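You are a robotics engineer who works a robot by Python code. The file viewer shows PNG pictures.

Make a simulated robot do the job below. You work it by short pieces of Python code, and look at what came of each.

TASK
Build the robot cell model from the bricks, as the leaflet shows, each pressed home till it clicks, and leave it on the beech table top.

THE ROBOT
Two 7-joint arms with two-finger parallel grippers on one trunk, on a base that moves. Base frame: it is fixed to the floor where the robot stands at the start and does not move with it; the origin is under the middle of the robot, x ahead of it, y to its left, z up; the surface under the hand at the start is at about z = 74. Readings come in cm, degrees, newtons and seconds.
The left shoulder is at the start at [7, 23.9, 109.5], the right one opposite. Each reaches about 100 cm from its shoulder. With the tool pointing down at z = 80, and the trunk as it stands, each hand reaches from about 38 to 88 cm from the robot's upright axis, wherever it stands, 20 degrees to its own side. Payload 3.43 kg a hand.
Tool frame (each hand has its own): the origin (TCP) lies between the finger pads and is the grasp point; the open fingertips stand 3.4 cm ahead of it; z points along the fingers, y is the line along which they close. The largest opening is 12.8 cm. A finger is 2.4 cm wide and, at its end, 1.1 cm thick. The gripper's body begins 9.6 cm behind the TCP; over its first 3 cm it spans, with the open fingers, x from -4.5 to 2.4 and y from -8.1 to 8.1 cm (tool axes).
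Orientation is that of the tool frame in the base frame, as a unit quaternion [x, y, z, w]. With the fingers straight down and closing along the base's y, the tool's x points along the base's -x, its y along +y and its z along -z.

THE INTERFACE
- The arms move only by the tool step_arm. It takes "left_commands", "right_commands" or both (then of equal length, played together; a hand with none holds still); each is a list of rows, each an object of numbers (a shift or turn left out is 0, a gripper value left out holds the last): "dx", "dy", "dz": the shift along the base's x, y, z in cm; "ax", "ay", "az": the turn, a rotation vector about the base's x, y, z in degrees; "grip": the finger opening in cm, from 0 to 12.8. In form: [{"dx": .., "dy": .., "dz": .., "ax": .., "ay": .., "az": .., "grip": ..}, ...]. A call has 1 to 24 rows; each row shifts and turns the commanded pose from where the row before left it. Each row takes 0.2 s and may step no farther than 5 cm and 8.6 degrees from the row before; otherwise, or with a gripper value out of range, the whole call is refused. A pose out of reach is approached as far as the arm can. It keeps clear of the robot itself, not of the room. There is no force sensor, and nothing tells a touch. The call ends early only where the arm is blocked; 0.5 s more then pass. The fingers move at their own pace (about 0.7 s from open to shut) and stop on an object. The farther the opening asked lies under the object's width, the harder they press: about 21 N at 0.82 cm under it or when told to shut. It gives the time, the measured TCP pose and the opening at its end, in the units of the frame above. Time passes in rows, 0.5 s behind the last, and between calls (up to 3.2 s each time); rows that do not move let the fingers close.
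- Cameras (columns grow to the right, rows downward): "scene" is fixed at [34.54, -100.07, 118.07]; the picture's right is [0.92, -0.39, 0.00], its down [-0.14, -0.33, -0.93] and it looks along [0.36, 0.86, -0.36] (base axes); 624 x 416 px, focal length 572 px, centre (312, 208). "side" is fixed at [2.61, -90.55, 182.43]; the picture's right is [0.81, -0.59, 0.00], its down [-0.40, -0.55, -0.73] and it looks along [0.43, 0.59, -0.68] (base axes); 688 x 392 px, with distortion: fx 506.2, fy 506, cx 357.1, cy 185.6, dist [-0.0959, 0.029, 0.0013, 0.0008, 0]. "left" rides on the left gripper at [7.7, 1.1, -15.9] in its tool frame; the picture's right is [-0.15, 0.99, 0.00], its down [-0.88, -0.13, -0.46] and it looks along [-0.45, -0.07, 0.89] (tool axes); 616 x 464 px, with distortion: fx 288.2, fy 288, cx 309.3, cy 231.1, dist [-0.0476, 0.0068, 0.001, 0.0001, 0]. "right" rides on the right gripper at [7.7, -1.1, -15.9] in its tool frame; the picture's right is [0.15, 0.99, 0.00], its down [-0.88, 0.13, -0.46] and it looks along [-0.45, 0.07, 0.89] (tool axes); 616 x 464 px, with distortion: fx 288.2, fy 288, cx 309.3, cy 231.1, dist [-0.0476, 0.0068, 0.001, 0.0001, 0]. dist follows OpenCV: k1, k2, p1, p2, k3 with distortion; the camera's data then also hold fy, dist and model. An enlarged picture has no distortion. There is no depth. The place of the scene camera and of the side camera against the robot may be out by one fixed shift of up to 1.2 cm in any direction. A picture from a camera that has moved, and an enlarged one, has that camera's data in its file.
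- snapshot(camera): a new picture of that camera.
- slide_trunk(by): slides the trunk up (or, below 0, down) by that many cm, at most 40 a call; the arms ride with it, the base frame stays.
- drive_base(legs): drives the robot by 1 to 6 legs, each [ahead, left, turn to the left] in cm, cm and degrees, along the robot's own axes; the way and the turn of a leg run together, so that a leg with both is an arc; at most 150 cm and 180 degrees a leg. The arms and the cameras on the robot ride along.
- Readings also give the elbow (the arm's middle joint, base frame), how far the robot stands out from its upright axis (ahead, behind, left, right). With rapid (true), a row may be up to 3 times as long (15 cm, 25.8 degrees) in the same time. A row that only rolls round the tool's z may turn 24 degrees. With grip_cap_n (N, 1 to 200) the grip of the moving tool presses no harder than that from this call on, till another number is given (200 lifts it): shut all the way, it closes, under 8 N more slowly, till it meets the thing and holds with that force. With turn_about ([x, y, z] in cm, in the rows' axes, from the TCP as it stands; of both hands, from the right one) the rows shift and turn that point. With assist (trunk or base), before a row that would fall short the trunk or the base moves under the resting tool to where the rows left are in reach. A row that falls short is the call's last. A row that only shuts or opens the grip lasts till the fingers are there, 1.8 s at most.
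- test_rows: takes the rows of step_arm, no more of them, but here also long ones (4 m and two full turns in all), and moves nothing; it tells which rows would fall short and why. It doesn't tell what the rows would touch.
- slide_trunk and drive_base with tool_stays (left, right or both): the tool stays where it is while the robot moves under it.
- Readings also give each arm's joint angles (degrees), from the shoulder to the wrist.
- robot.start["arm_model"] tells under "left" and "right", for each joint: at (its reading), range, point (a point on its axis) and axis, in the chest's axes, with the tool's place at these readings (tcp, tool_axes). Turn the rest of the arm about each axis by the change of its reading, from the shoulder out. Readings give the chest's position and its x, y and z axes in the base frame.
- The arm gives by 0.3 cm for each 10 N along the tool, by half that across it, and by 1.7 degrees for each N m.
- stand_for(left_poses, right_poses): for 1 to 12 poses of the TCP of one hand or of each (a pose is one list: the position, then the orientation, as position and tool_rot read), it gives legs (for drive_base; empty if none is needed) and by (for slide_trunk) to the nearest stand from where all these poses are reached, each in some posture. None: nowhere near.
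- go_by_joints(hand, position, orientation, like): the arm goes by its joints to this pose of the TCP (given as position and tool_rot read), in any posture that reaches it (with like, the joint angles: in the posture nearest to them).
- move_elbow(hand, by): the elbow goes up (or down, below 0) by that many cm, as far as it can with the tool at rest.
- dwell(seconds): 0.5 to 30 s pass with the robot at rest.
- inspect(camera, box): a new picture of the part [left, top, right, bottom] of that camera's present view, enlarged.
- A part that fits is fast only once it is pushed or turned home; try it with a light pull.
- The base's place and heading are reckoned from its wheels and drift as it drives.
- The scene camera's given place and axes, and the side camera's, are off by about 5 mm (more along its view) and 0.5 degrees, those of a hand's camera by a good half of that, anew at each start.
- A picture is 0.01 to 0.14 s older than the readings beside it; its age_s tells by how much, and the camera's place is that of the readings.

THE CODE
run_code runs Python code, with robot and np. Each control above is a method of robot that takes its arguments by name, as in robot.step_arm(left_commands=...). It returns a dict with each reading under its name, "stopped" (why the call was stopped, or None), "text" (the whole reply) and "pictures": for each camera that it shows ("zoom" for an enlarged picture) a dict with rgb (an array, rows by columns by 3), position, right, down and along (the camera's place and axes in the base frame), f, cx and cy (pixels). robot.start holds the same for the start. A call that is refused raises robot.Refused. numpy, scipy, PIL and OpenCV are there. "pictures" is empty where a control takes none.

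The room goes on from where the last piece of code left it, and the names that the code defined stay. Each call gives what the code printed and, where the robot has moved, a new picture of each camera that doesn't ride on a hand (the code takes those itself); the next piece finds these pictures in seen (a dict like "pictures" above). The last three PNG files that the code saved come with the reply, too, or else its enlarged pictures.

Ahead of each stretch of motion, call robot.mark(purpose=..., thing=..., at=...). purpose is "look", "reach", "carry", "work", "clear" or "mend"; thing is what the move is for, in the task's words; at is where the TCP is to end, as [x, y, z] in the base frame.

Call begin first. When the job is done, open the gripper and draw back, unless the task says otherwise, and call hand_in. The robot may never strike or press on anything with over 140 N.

Request:
begin()

```text
The code runs in /workdir/runs/start0.
clock: 0.0
left_position: [50.79, 12.02, 103.69]
left_tool_rot: [0.0, 1.0, 0.0, -0.001]
left_width: 12.79
left_joint angles: [100.9, 31.8, -74.3, 112.8, -72.8, 105.7, -95.4]
left_elbow: [44.33, 43.88, 117.36]
right_position: [52.33, -38.82, 101.29]
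right_tool_rot: [0.0, 1.0, 0.0, -0.001]
right_width: 12.8
right_joint angles: [88.3, 61.0, -61.8, 109.9, -81.3, 115.2, -129.4]
right_elbow: [30.28, -59.95, 110.21]
trunk travel left (down, up): [-57.5, 36.5]
robot x, y, heading: [0.35, -0.4, 0.1]
stands out: [58.2, 29.9, 51.3, 68.5]
chest position: [0.41, -0.07, 109.38]
chest axes: [[1.0, 0.0, -0.0039], [0.0, 1.0, 0.0009], [0.0039, -0.0009, 1.0]]
at 0 s; pictures: scene, side
```

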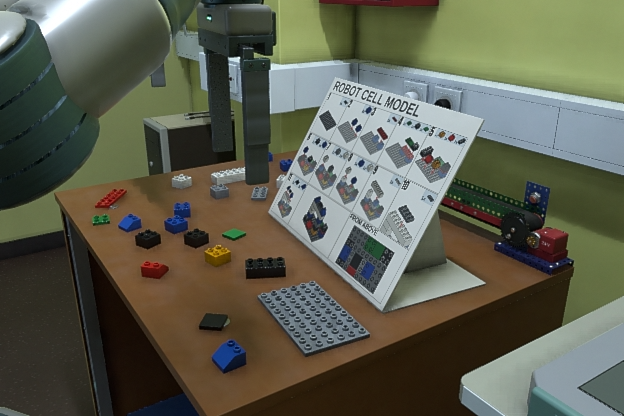

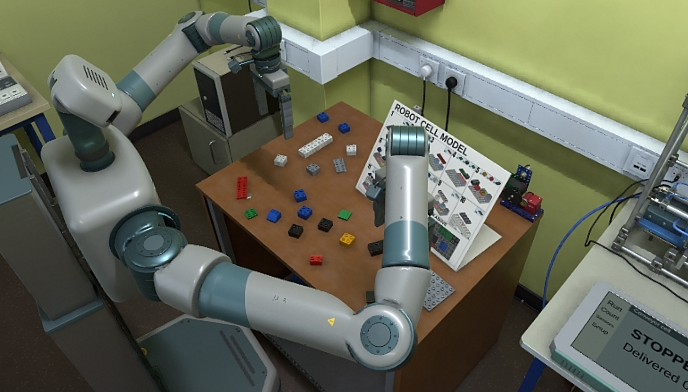

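```python
from PIL import Image
import cv2
def save(p,name): Image.fromarray(p['rgb']).save(name)
print(robot.start.keys())
for c in ['left','right']:
    r=robot.snapshot(camera=c); p=r['pictures'][c]; save(p,c+'0.png')
    print({k:v for k,v in p.items() if k!='rgb'})
r=robot.inspect(camera='scene',box=[260,70,490,320]); save(r['pictures']['zoom'],'leaf.png'); print(r['text'])
print(r['pictures']['zoom']['rgb'].shape)
```

```text
dict_keys(['stopped', 'text', 'clock', 'left_position', 'left_tool_rot', 'left_width', 'left_joint angles', 'left_elbow', 'right_position', 'right_tool_rot', 'right_width', 'right_joint angles', 'right_elbow', 'trunk travel left (down, up)', 'robot x, y, heading', 'stands out', 'chest position', 'chest axes', 'pictures', 'arm_model'])
{'position': array([ 43.09,  13.28, 119.57]), 'right': array([1.450e-01, 9.894e-01, 8.000e-04]), 'down': array([ 0.8817, -0.1296,  0.4537]), 'along': array([ 0.449 , -0.0651, -0.8912]), 'f': 288.2, 'cx': 309.3, 'cy': 231.1, 'fy': 288.0, 'dist': array([-0.0476,  0.0068,  0.001 ,  0.0001,  0.    ]), 'model': 'radial', 'age_s': 0.039}
{'position': array([ 44.78, -40.12, 117.35]), 'right': array([-1.450e-01,  9.894e-01,  3.000e-04]), 'down': array([0.8807, 0.1289, 0.4559]), 'along': array([ 0.451 ,  0.0664, -0.8901]), 'f': 288.2, 'cx': 309.3, 'cy': 231.1, 'fy': 288.0, 'dist': array([-0.0476,  0.0068,  0.001 ,  0.0001,  0.    ]), 'model': 'radial', 'age_s': 0.035}
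1.66 times; it has an f, cx and cy of its own
(416, 624, 3)
at 0 s; pictures: left0.png, right0.png, leaf.png
```

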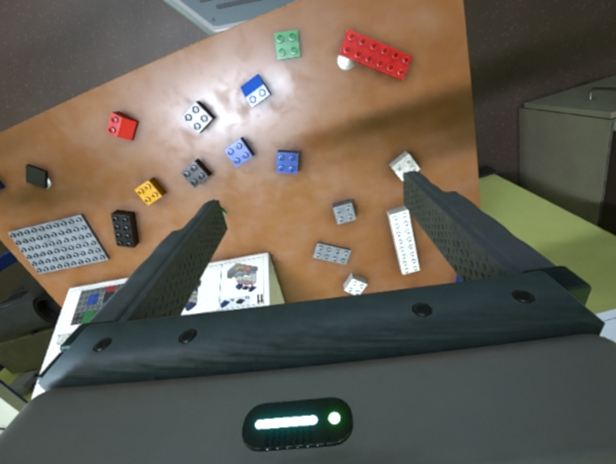

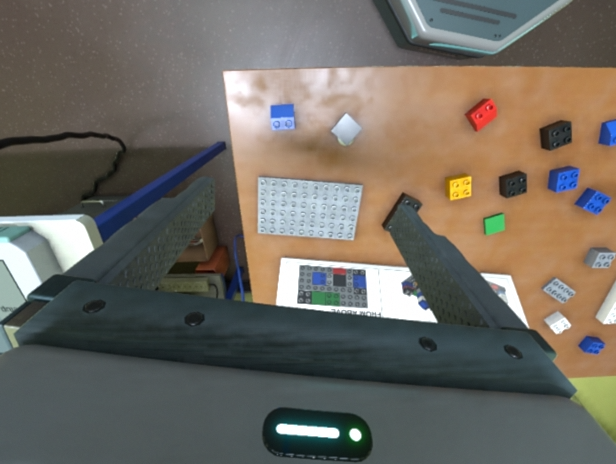

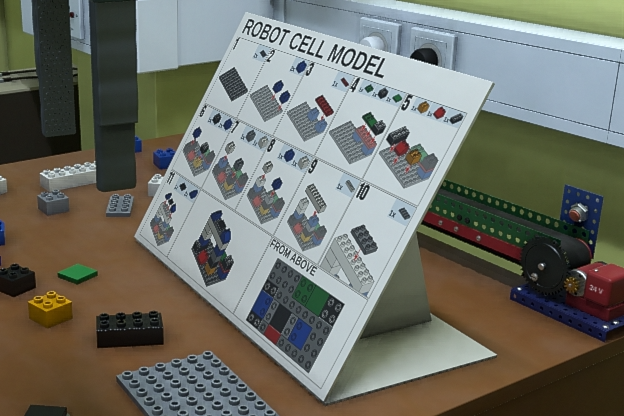

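```python
def zoom(cam,box):
    return robot.inspect(camera=cam,box=[float(b) for b in box])['pictures']['zoom']
def proj(p,X):
    X=np.asarray(X,float); d=X-p['position']
    x=d@p['right']; y=d@p['down']; z=d@p['along']
    x=x/z;y=y/z
    if 'dist' in p and p['dist'] is not None:
        k1,k2,p1,p2,k3=p['dist']; r2=x*x+y*y; rad=1+k1*r2+k2*r2*r2+k3*r2**3
        x,y=x*rad+2*p1*x*y+p2*(r2+2*x*x), y*rad+p1*(r2+2*y*y)+2*p2*x*y
    return np.stack([p['f']*x+p['cx'],p.get('fy',p['f'])*y+p['cy']],-1)
def ray(p,uv):
    uv=np.asarray(uv,float)
    x=(uv[...,0]-p['cx'])/p['f']; y=(uv[...,1]-p['cy'])/p.get('fy',p['f'])
    if 'dist' in p and p['dist'] is not None:
        k1,k2,p1,p2,k3=p['dist']; x0,y0=x.copy(),y.copy()
        for i in range(20):
            r2=x*x+y*y; rad=1+k1*r2+k2*r2*r2+k3*r2**3
            x,y=(x0-(2*p1*x*y+p2*(r2+2*x*x)))/rad,(y0-(p1*(r2+2*y*y)+2*p2*x*y))/rad
    return x[...,None]*p['right']+y[...,None]*p['down']+p['along']
def onz(p,uv,z):
    d=ray(p,uv); t=(z-p['position'][2])/d[...,2]
    return p['position']+d*t[...,None]
z=zoom('scene',[320,70,424,139.3])
print({k:v for k,v in z.items() if k!='rgb'})
S0=robot.start['pictures']['scene']; D0=robot.start['pictures']['side']
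print({k:v for k,v in S0.items() if k!='rgb'})
print({k:v for k,v in D0.items() if k!='rgb'})
save(z,'z.png')
```

```text
{'position': array([  34.54, -100.07,  118.07]), 'right': array([ 0.9205, -0.3906,  0.    ]), 'down': array([-0.1405, -0.3311, -0.9331]), 'along': array([ 0.3645,  0.8589, -0.3597]), 'f': 3428.9, 'cx': -48.0, 'cy': 828.1, 'age_s': 0.046}
{'position': array([  34.54, -100.07,  118.07]), 'right': array([ 0.9205, -0.3906,  0.    ]), 'down': array([-0.1405, -0.3311, -0.9331]), 'along': array([ 0.3645,  0.8589, -0.3597]), 'f': 571.5, 'cx': 312.0, 'cy': 208.0, 'age_s': 0.046}
{'position': array([  2.61, -90.55, 182.43]), 'right': array([ 0.8062, -0.5917,  0.    ]), 'down': array([-0.4035, -0.5498, -0.7314]), 'along': array([ 0.4327,  0.5896, -0.682 ]), 'f': 506.2, 'cx': 357.1, 'cy': 185.6, 'fy': 506.0, 'dist': array([-0.0959,  0.029 ,  0.0013,  0.0008,  0.    ]), 'model': 'radial', 'age_s': 0.052}
at 0 s; pictures: z.png
```

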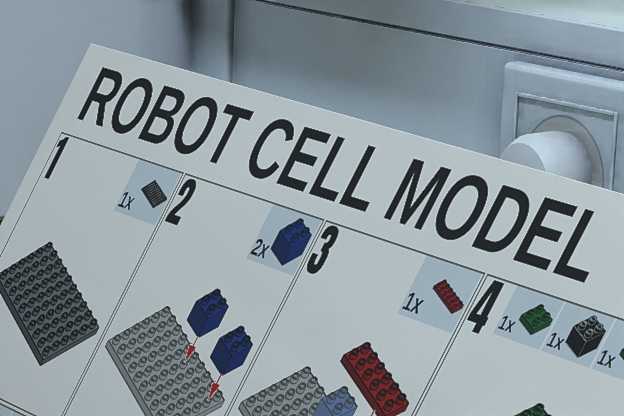

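```python
def mosaic(cam,P0,box,sc=6):
    l,t,r_,b=box
    H,W=P0['rgb'].shape[:2]
    out=dict(position=P0['position'],right=P0['right'],down=P0['down'],along=P0['along'],f=P0['f']*sc,cx=(P0['cx']-l)*sc,cy=(P0['cy']-t)*sc)
    ow,oh=int((r_-l)*sc),int((b-t)*sc)
    img=np.zeros((oh,ow,3),np.float32); wt=np.zeros((oh,ow),np.float32)
    bw,bh=W/sc,H/sc
    xs=np.linspace(l,max(l,r_-bw),int(np.ceil(max(0,(r_-l-bw))/(bw*0.85)))+1)
    ys=np.linspace(t,max(t,b-bh),int(np.ceil(max(0,(b-t-bh))/(bh*0.85)))+1)
    for x in xs:
        for y in ys:
            z=zoom(cam,[x,y,min(W,x+bw),min(H,y+bh)])
            K=np.array([[z['f'],0,z['cx']],[0,z['f'],z['cy']],[0,0,1]]); Ko=np.array([[out['f'],0,out['cx']],[0,out['f'],out['cy']],[0,0,1]])
            Rz=np.array([z['right'],z['down'],z['along']]); Ro=np.array([out['right'],out['down'],out['along']])
            Hm=Ko@Ro@np.linalg.inv(Rz)@np.linalg.inv(K)
            h,w=z['rgb'].shape[:2]
            m=np.minimum(np.minimum(np.arange(h),h-1-np.arange(h))[:,None],np.minimum(np.arange(w),w-1-np.arange(w))[None,:]).astype(np.float32)+0.01
            mm=cv2.warpPerspective(m,Hm,(ow,oh))
            img+=cv2.warpPerspective(z['rgb'].astype(np.float32),Hm,(ow,oh),flags=cv2.INTER_CUBIC,borderMode=cv2.BORDER_REPLICATE)*mm[...,None]; wt+=mm
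    out['rgb']=np.clip(img/np.maximum(wt,1e-6)[...,None],0,255).astype(np.uint8)
    return out
ML=mosaic('scene',S0,[260,70,492,320])
save(ML,'ML.png'); print(ML['rgb'].shape)
```

```text
(1500, 1392, 3)
at 0 s; pictures: ML.png
```

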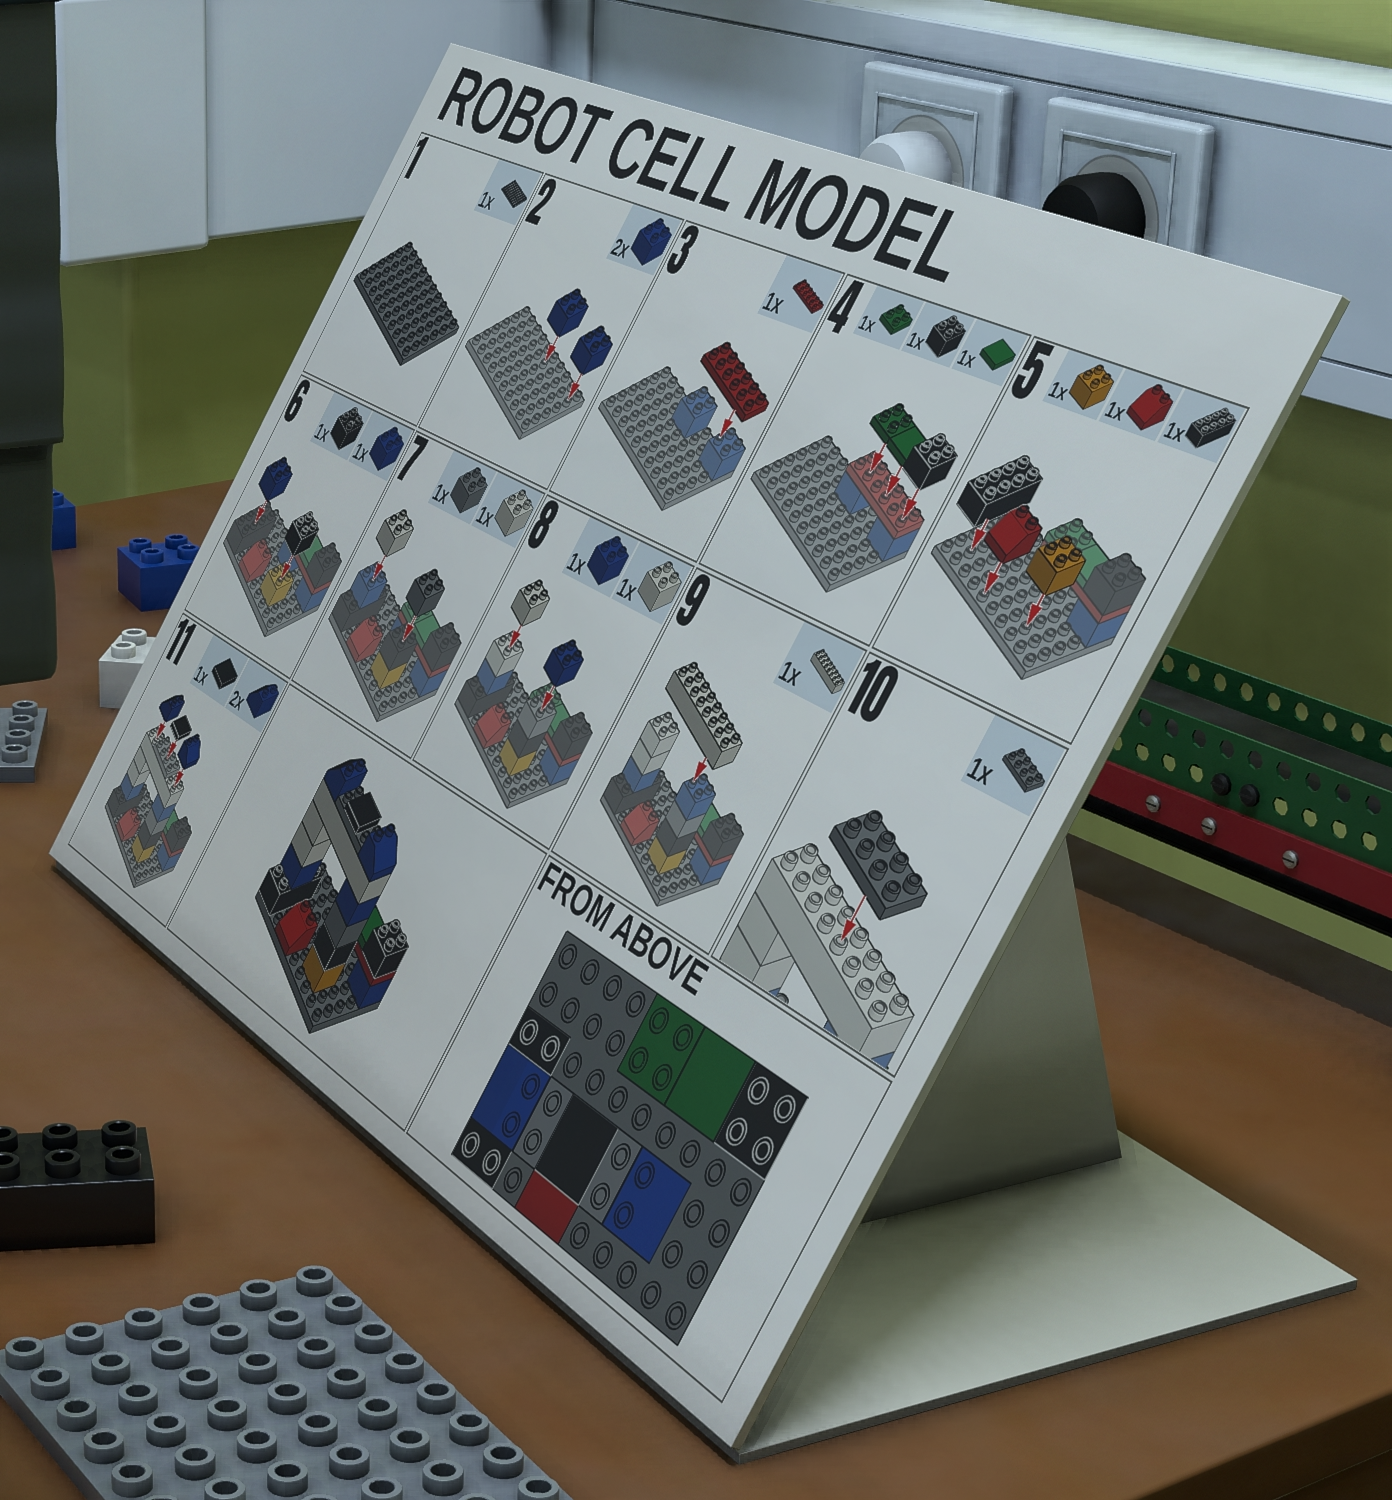

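```python
cor=np.array([[451,43],[1343,296],[731,1446],[49,853]],float)
c3=onz(ML,cor[2:],74.5); print(c3, np.linalg.norm(c3[0]-c3[1]))
Wd,Hd=3000,2100
Hm=cv2.getPerspectiveTransform(cor.astype(np.float32),np.float32([[0,0],[Wd,0],[Wd,Hd],[0,Hd]]))
LF=cv2.warpPerspective(ML['rgb'],Hm,(Wd,Hd),flags=cv2.INTER_CUBIC)
LF=np.clip(LF.astype(float)*1.35,0,255).astype(np.uint8)
Image.fromarray(LF).resize((1500,1050),Image.LANCZOS).save('LF.png')
Image.fromarray(LF[200:850,0:1800]).save('a.png')
Image.fromarray(LF[200:850,1200:3000]).save('b.png')
```

```text
[[ 71.81939681 -38.04193362  74.5       ]
 [ 69.35701321   5.3108267   74.5       ]] 43.42263419120257
at 0 s; pictures: LF.png, a.png, b.png
```

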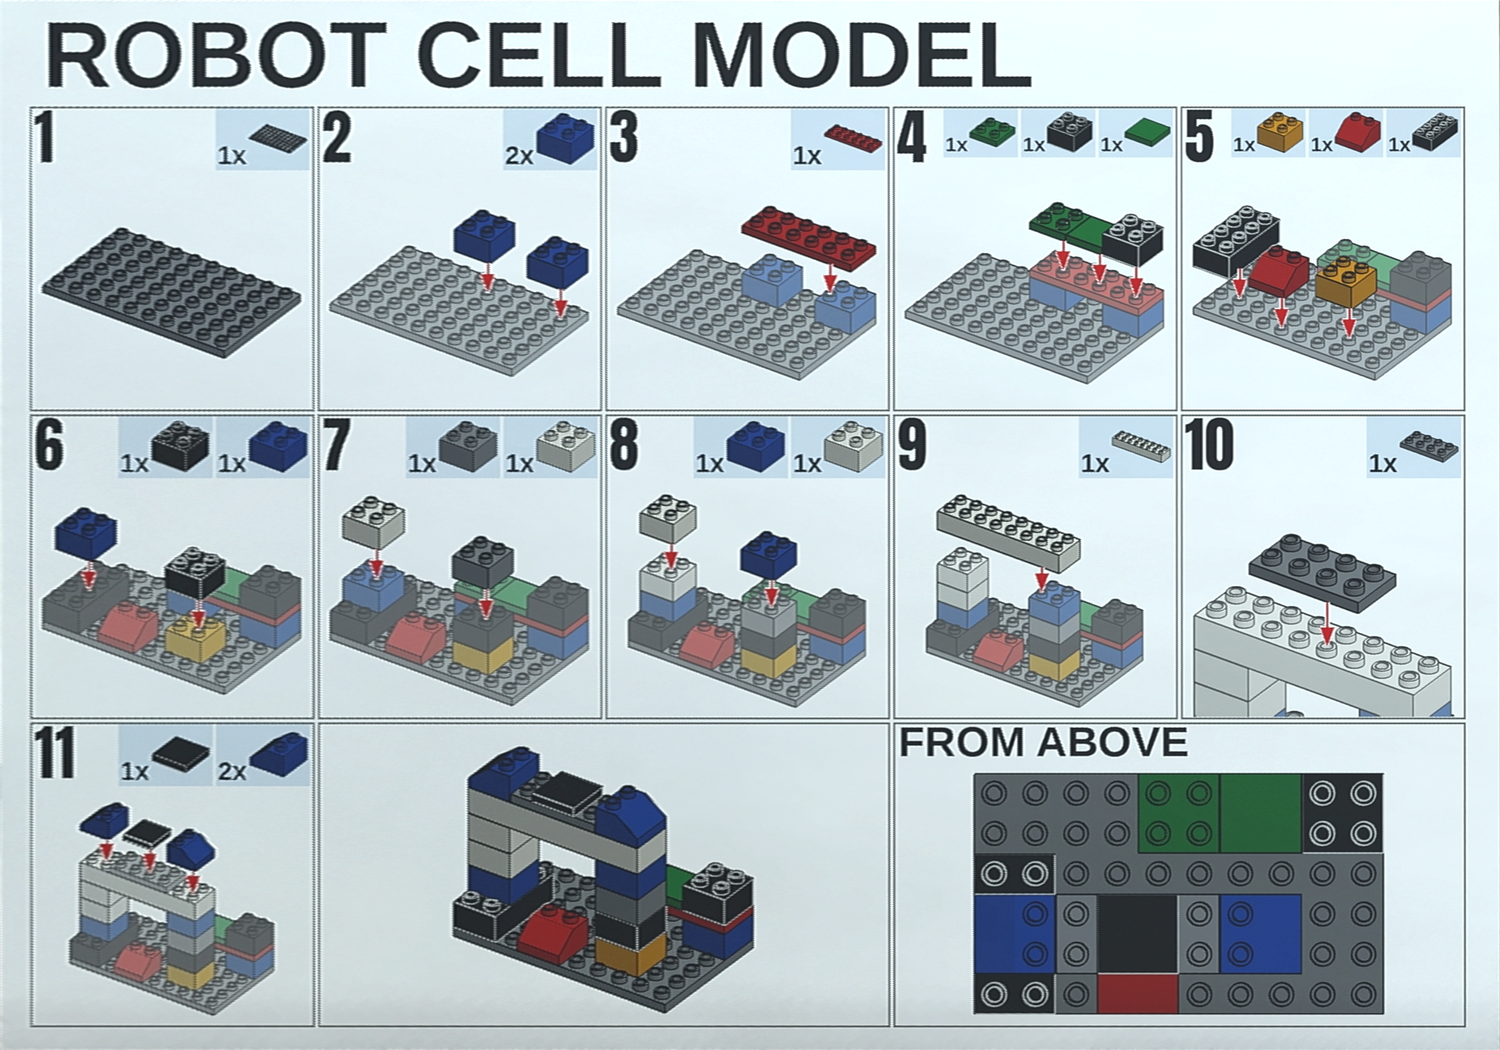

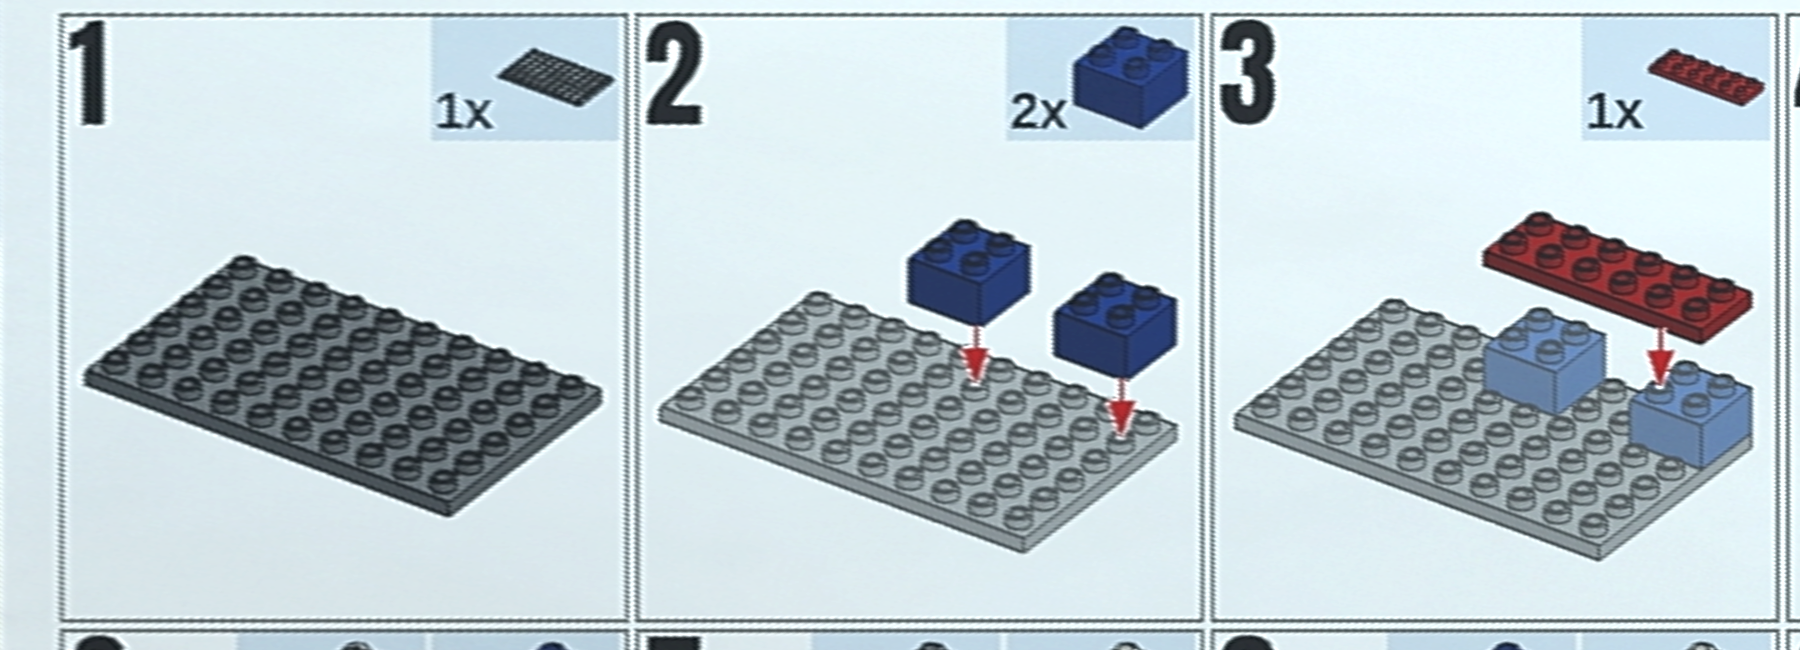

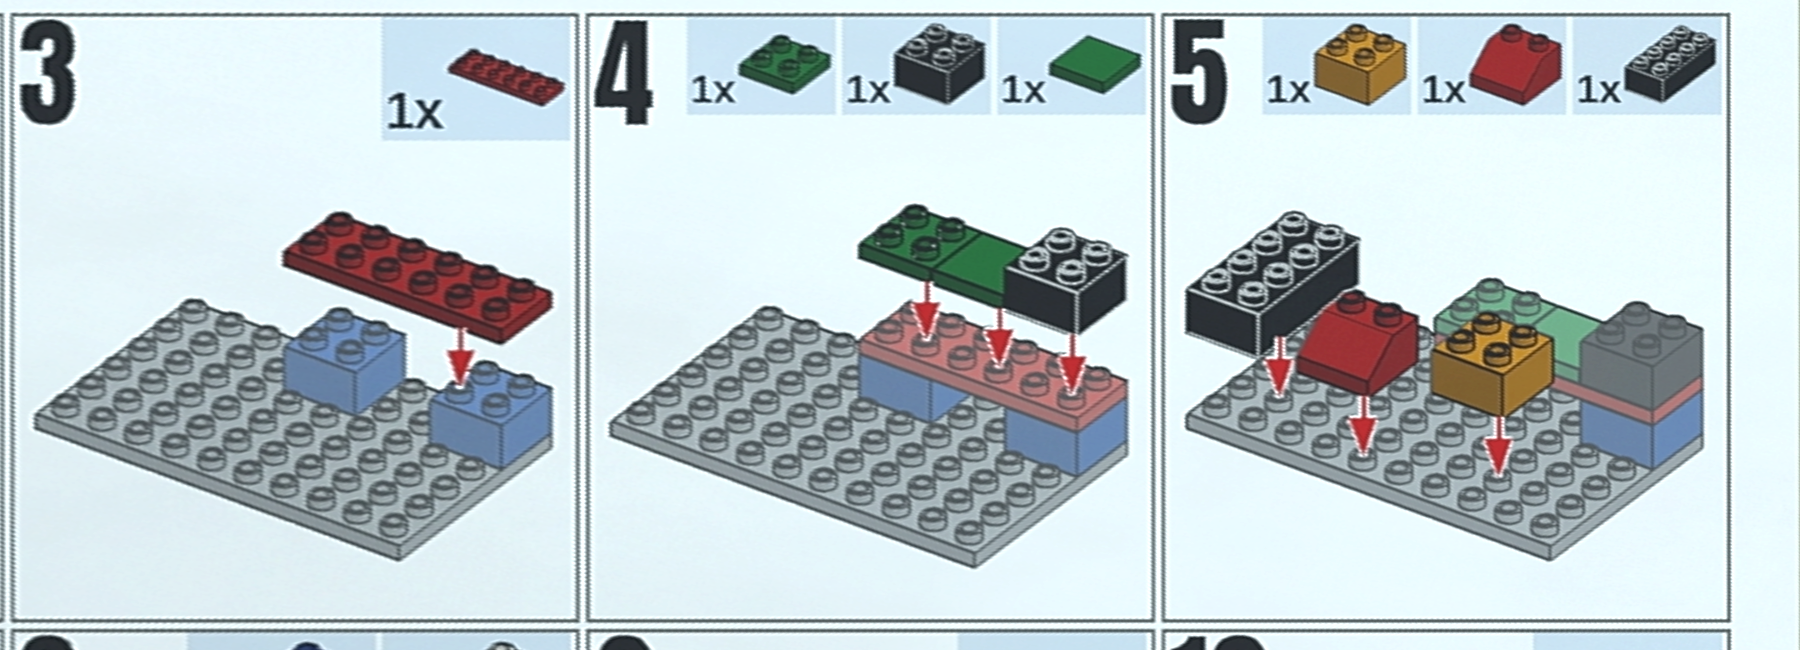

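```python
Image.fromarray(LF[820:1450,0:1800]).save('a.png')
Image.fromarray(LF[1430:2070,0:1800]).save('b.png')
MT=mosaic('scene',S0,[80,140,380,385])
save(MT,'MT.png')
```

```text
at 0 s; pictures: a.png, b.png, MT.png
```

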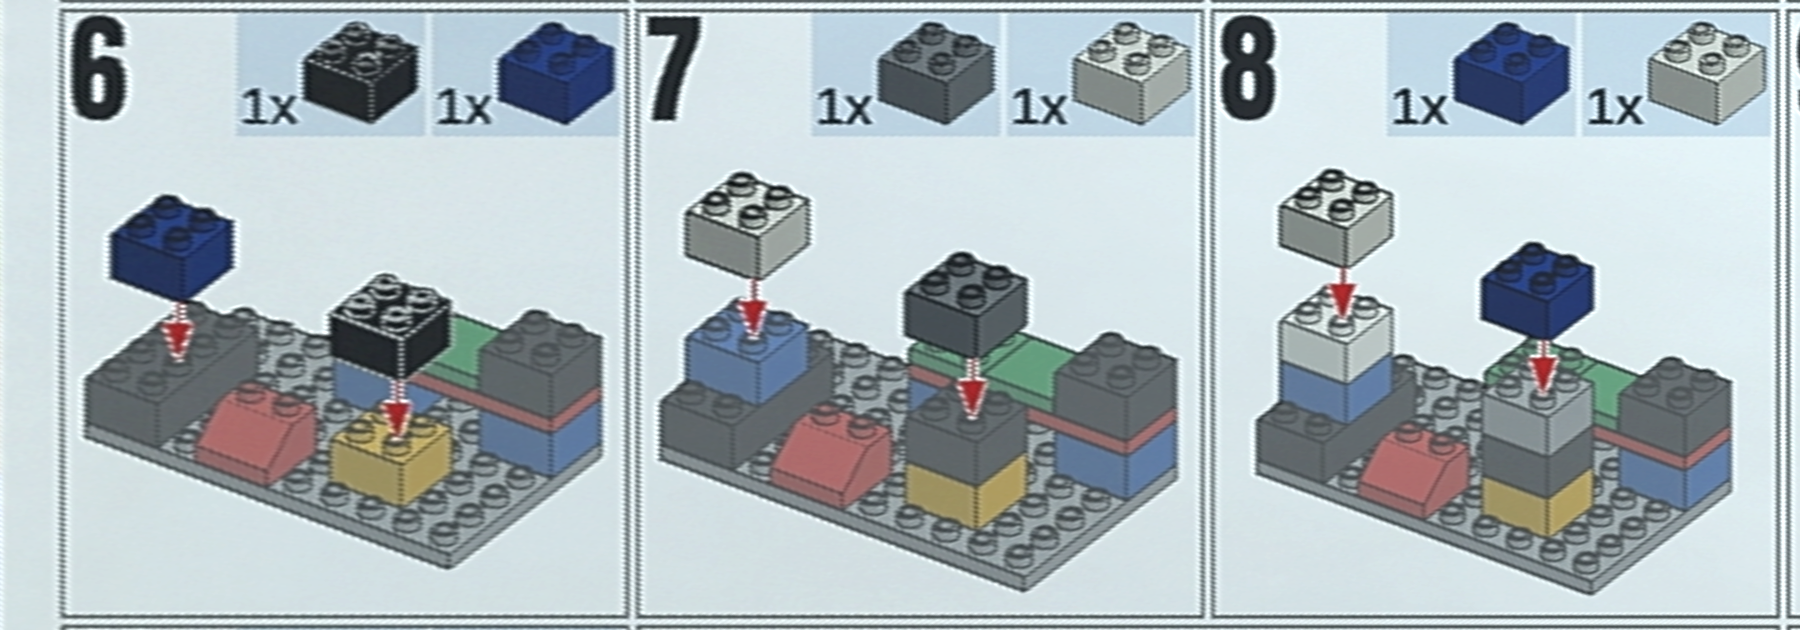

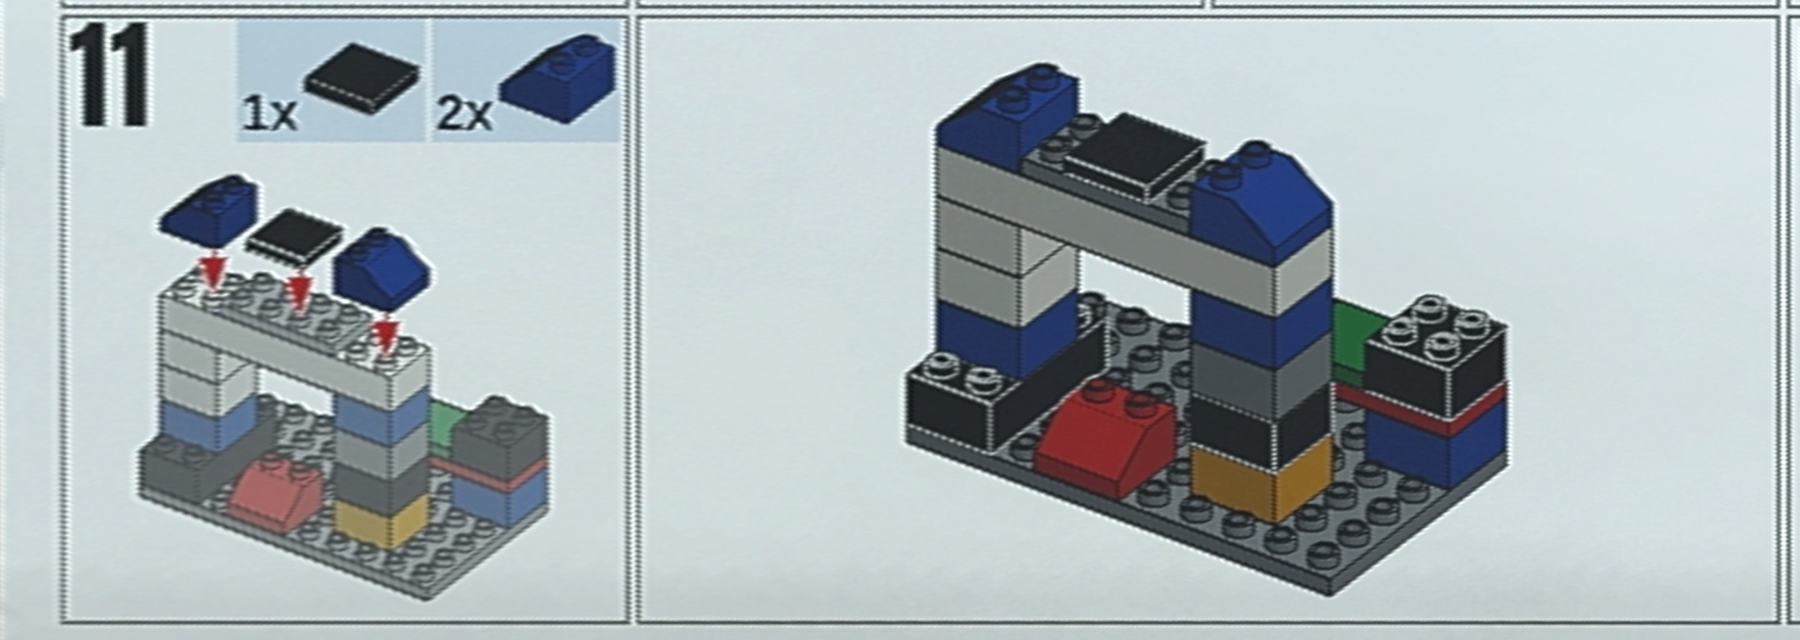

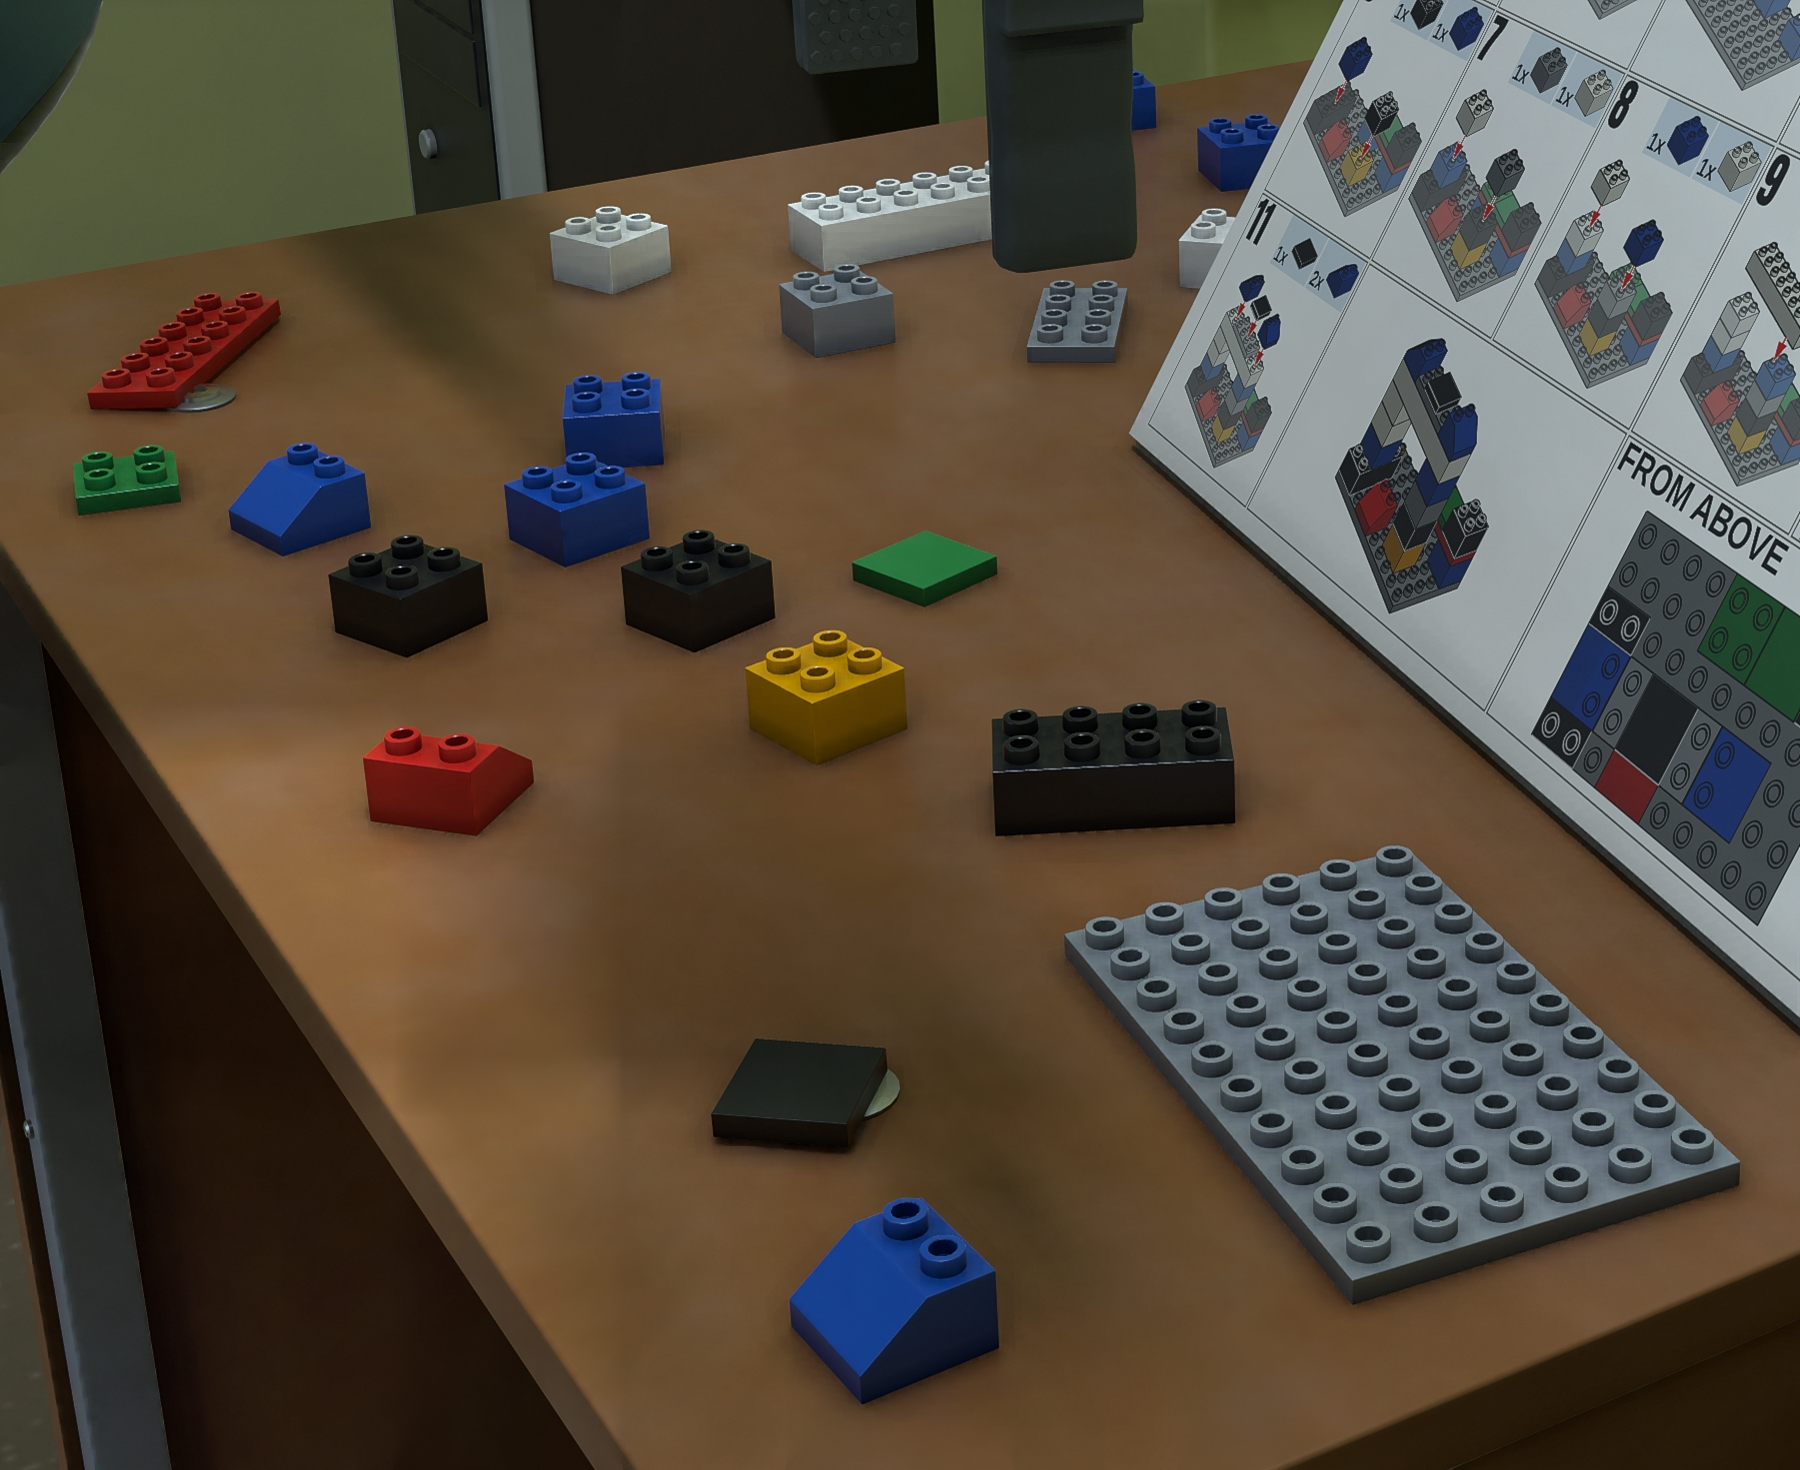

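```python
import time, os, scipy
print(os.cpu_count(), cv2.__version__, scipy.__version__)
t0=time.time()
R0=robot.snapshot(camera='right')['pictures']['right']; L0=robot.snapshot(camera='left')['pictures']['left']
MR=mosaic('right',R0,[240,85,440,250])
save(MR,'MR.png'); print(time.time()-t0)
print(robot.start['text'])
print(robot.start['arm_model'])
```

```text
2 4.12.0 1.16.1
15.377418518066406
clock: 0.0
left_position: [50.79, 12.02, 103.69]
left_tool_rot: [0.0, 1.0, 0.0, -0.001]
left_width: 12.79
left_joint angles: [100.9, 31.8, -74.3, 112.8, -72.8, 105.7, -95.4]
left_elbow: [44.33, 43.88, 117.36]
right_position: [52.33, -38.82, 101.29]
right_tool_rot: [0.0, 1.0, 0.0, -0.001]
right_width: 12.8
right_joint angles: [88.3, 61.0, -61.8, 109.9, -81.3, 115.2, -129.4]
right_elbow: [30.28, -59.95, 110.21]
trunk travel left (down, up): [-57.5, 36.5]
robot x, y, heading: [0.35, -0.4, 0.1]
stands out: [58.2, 29.9, 51.3, 68.5]
chest position: [0.41, -0.07, 109.38]
chest axes: [[1.0, 0.0, -0.0039], [0.0, 1.0, 0.0009], [0.0039, -0.0009, 1.0]]
{'left': {'at': [100.88, 31.83, -74.31, 112.75, -72.79, 105.71, -95.39], 'range': [[-66.0, 170.0], [-23.0, 147.0], [-147.0, 147.0], [2.0, 144.0], [-164.0, 164.0], [-115.0, 115.0], [-172.0, 172.0]], 'point': [[6.57, 16.43, 0.05], [6.57, 24.05, 0.04], [17.29, 30.83, 2.14], [43.74, 43.98, 8.22], [47.78, 34.21, 12.1], [49.81, 12.28, 18.34], [49.85, 12.28, 12.84]], 'axis': [[0.0, -1.0, 0.0009], [-0.1926, 0.0009, 0.9813], [-0.8337, -0.5275, -0.1631], [0.3253, -0.2306, -0.917], [-0.0889, 0.958, -0.2725], [0.9955, 0.0944, 0.0068], [-0.0069, 0.0012, 1.0]], 'slides': [False, False, False, False, False, False, False], 'tcp': [49.97, 12.26, -5.26], 'tool_axes': [[-1.0, -0.0004, -0.0069], [-0.0004, 1.0, -0.0012], [0.0069, -0.0012, -1.0]]}, 'right': {'at':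 [88.3, 61.05, -61.8, 109.92, -81.26, 115.19, -129.35], 'range': [[-66.0, 170.0], [-23.0, 147.0], [-147.0, 147.0], [2.0, 144.0], [-164.0, 164.0], [-115.0, 115.0], [-172.0, 172.0]], 'point': [[6.57, -16.23, 0.08], [6.57, -23.84, 0.08], [12.79, -35.09, -0.07], [29.86, -59.93, 1.06], [38.37, -54.61, 6.15], [51.45, -38.6, 15.97], [51.48, -38.6, 10.47]], 'axis': [[0.0, -1.0, 0.0009], [-0.0258, -0.0009, -0.9997], [0.4839, -0.8751, -0.0117], [-0.3906, -0.2279, 0.8919], [0.5714, 0.6996, 0.429], [-0.7727, 0.6347, -0.0058], [0.0068, -0.0008, -1.0]], 'slides': [False, False, False, False, False, False, False], 'tcp': [51.61, -38.62, -7.63], 'tool_axes': [[-1.0, 0.0008, -0.0068], [0.0008, 1.0, -0.0008], [0.0068, -0.0008, -1.0]]}}
at 0 s; pictures: MR.png
```

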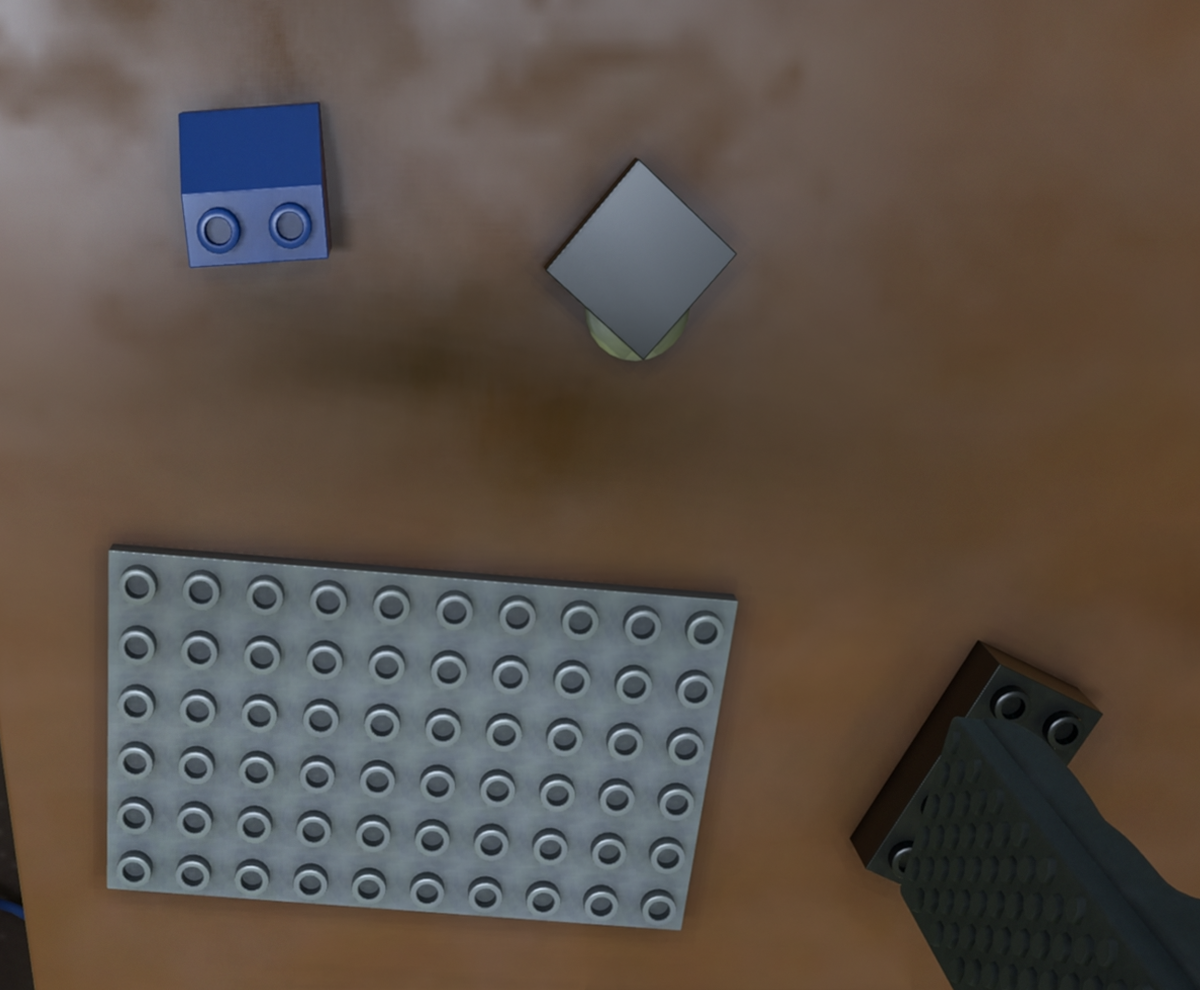

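```python
MR2=mosaic('right',R0,[432,85,616,365]); save(MR2,'MR2.png')
MLh=mosaic('left',L0,[95,18,430,305],sc=5); save(MLh,'MLh.png')
MD=mosaic('side',D0,[225,105,460,315]); save(MD,'MD.png')
```

```text
at 0 s; pictures: MR2.png, MLh.png, MD.png
```

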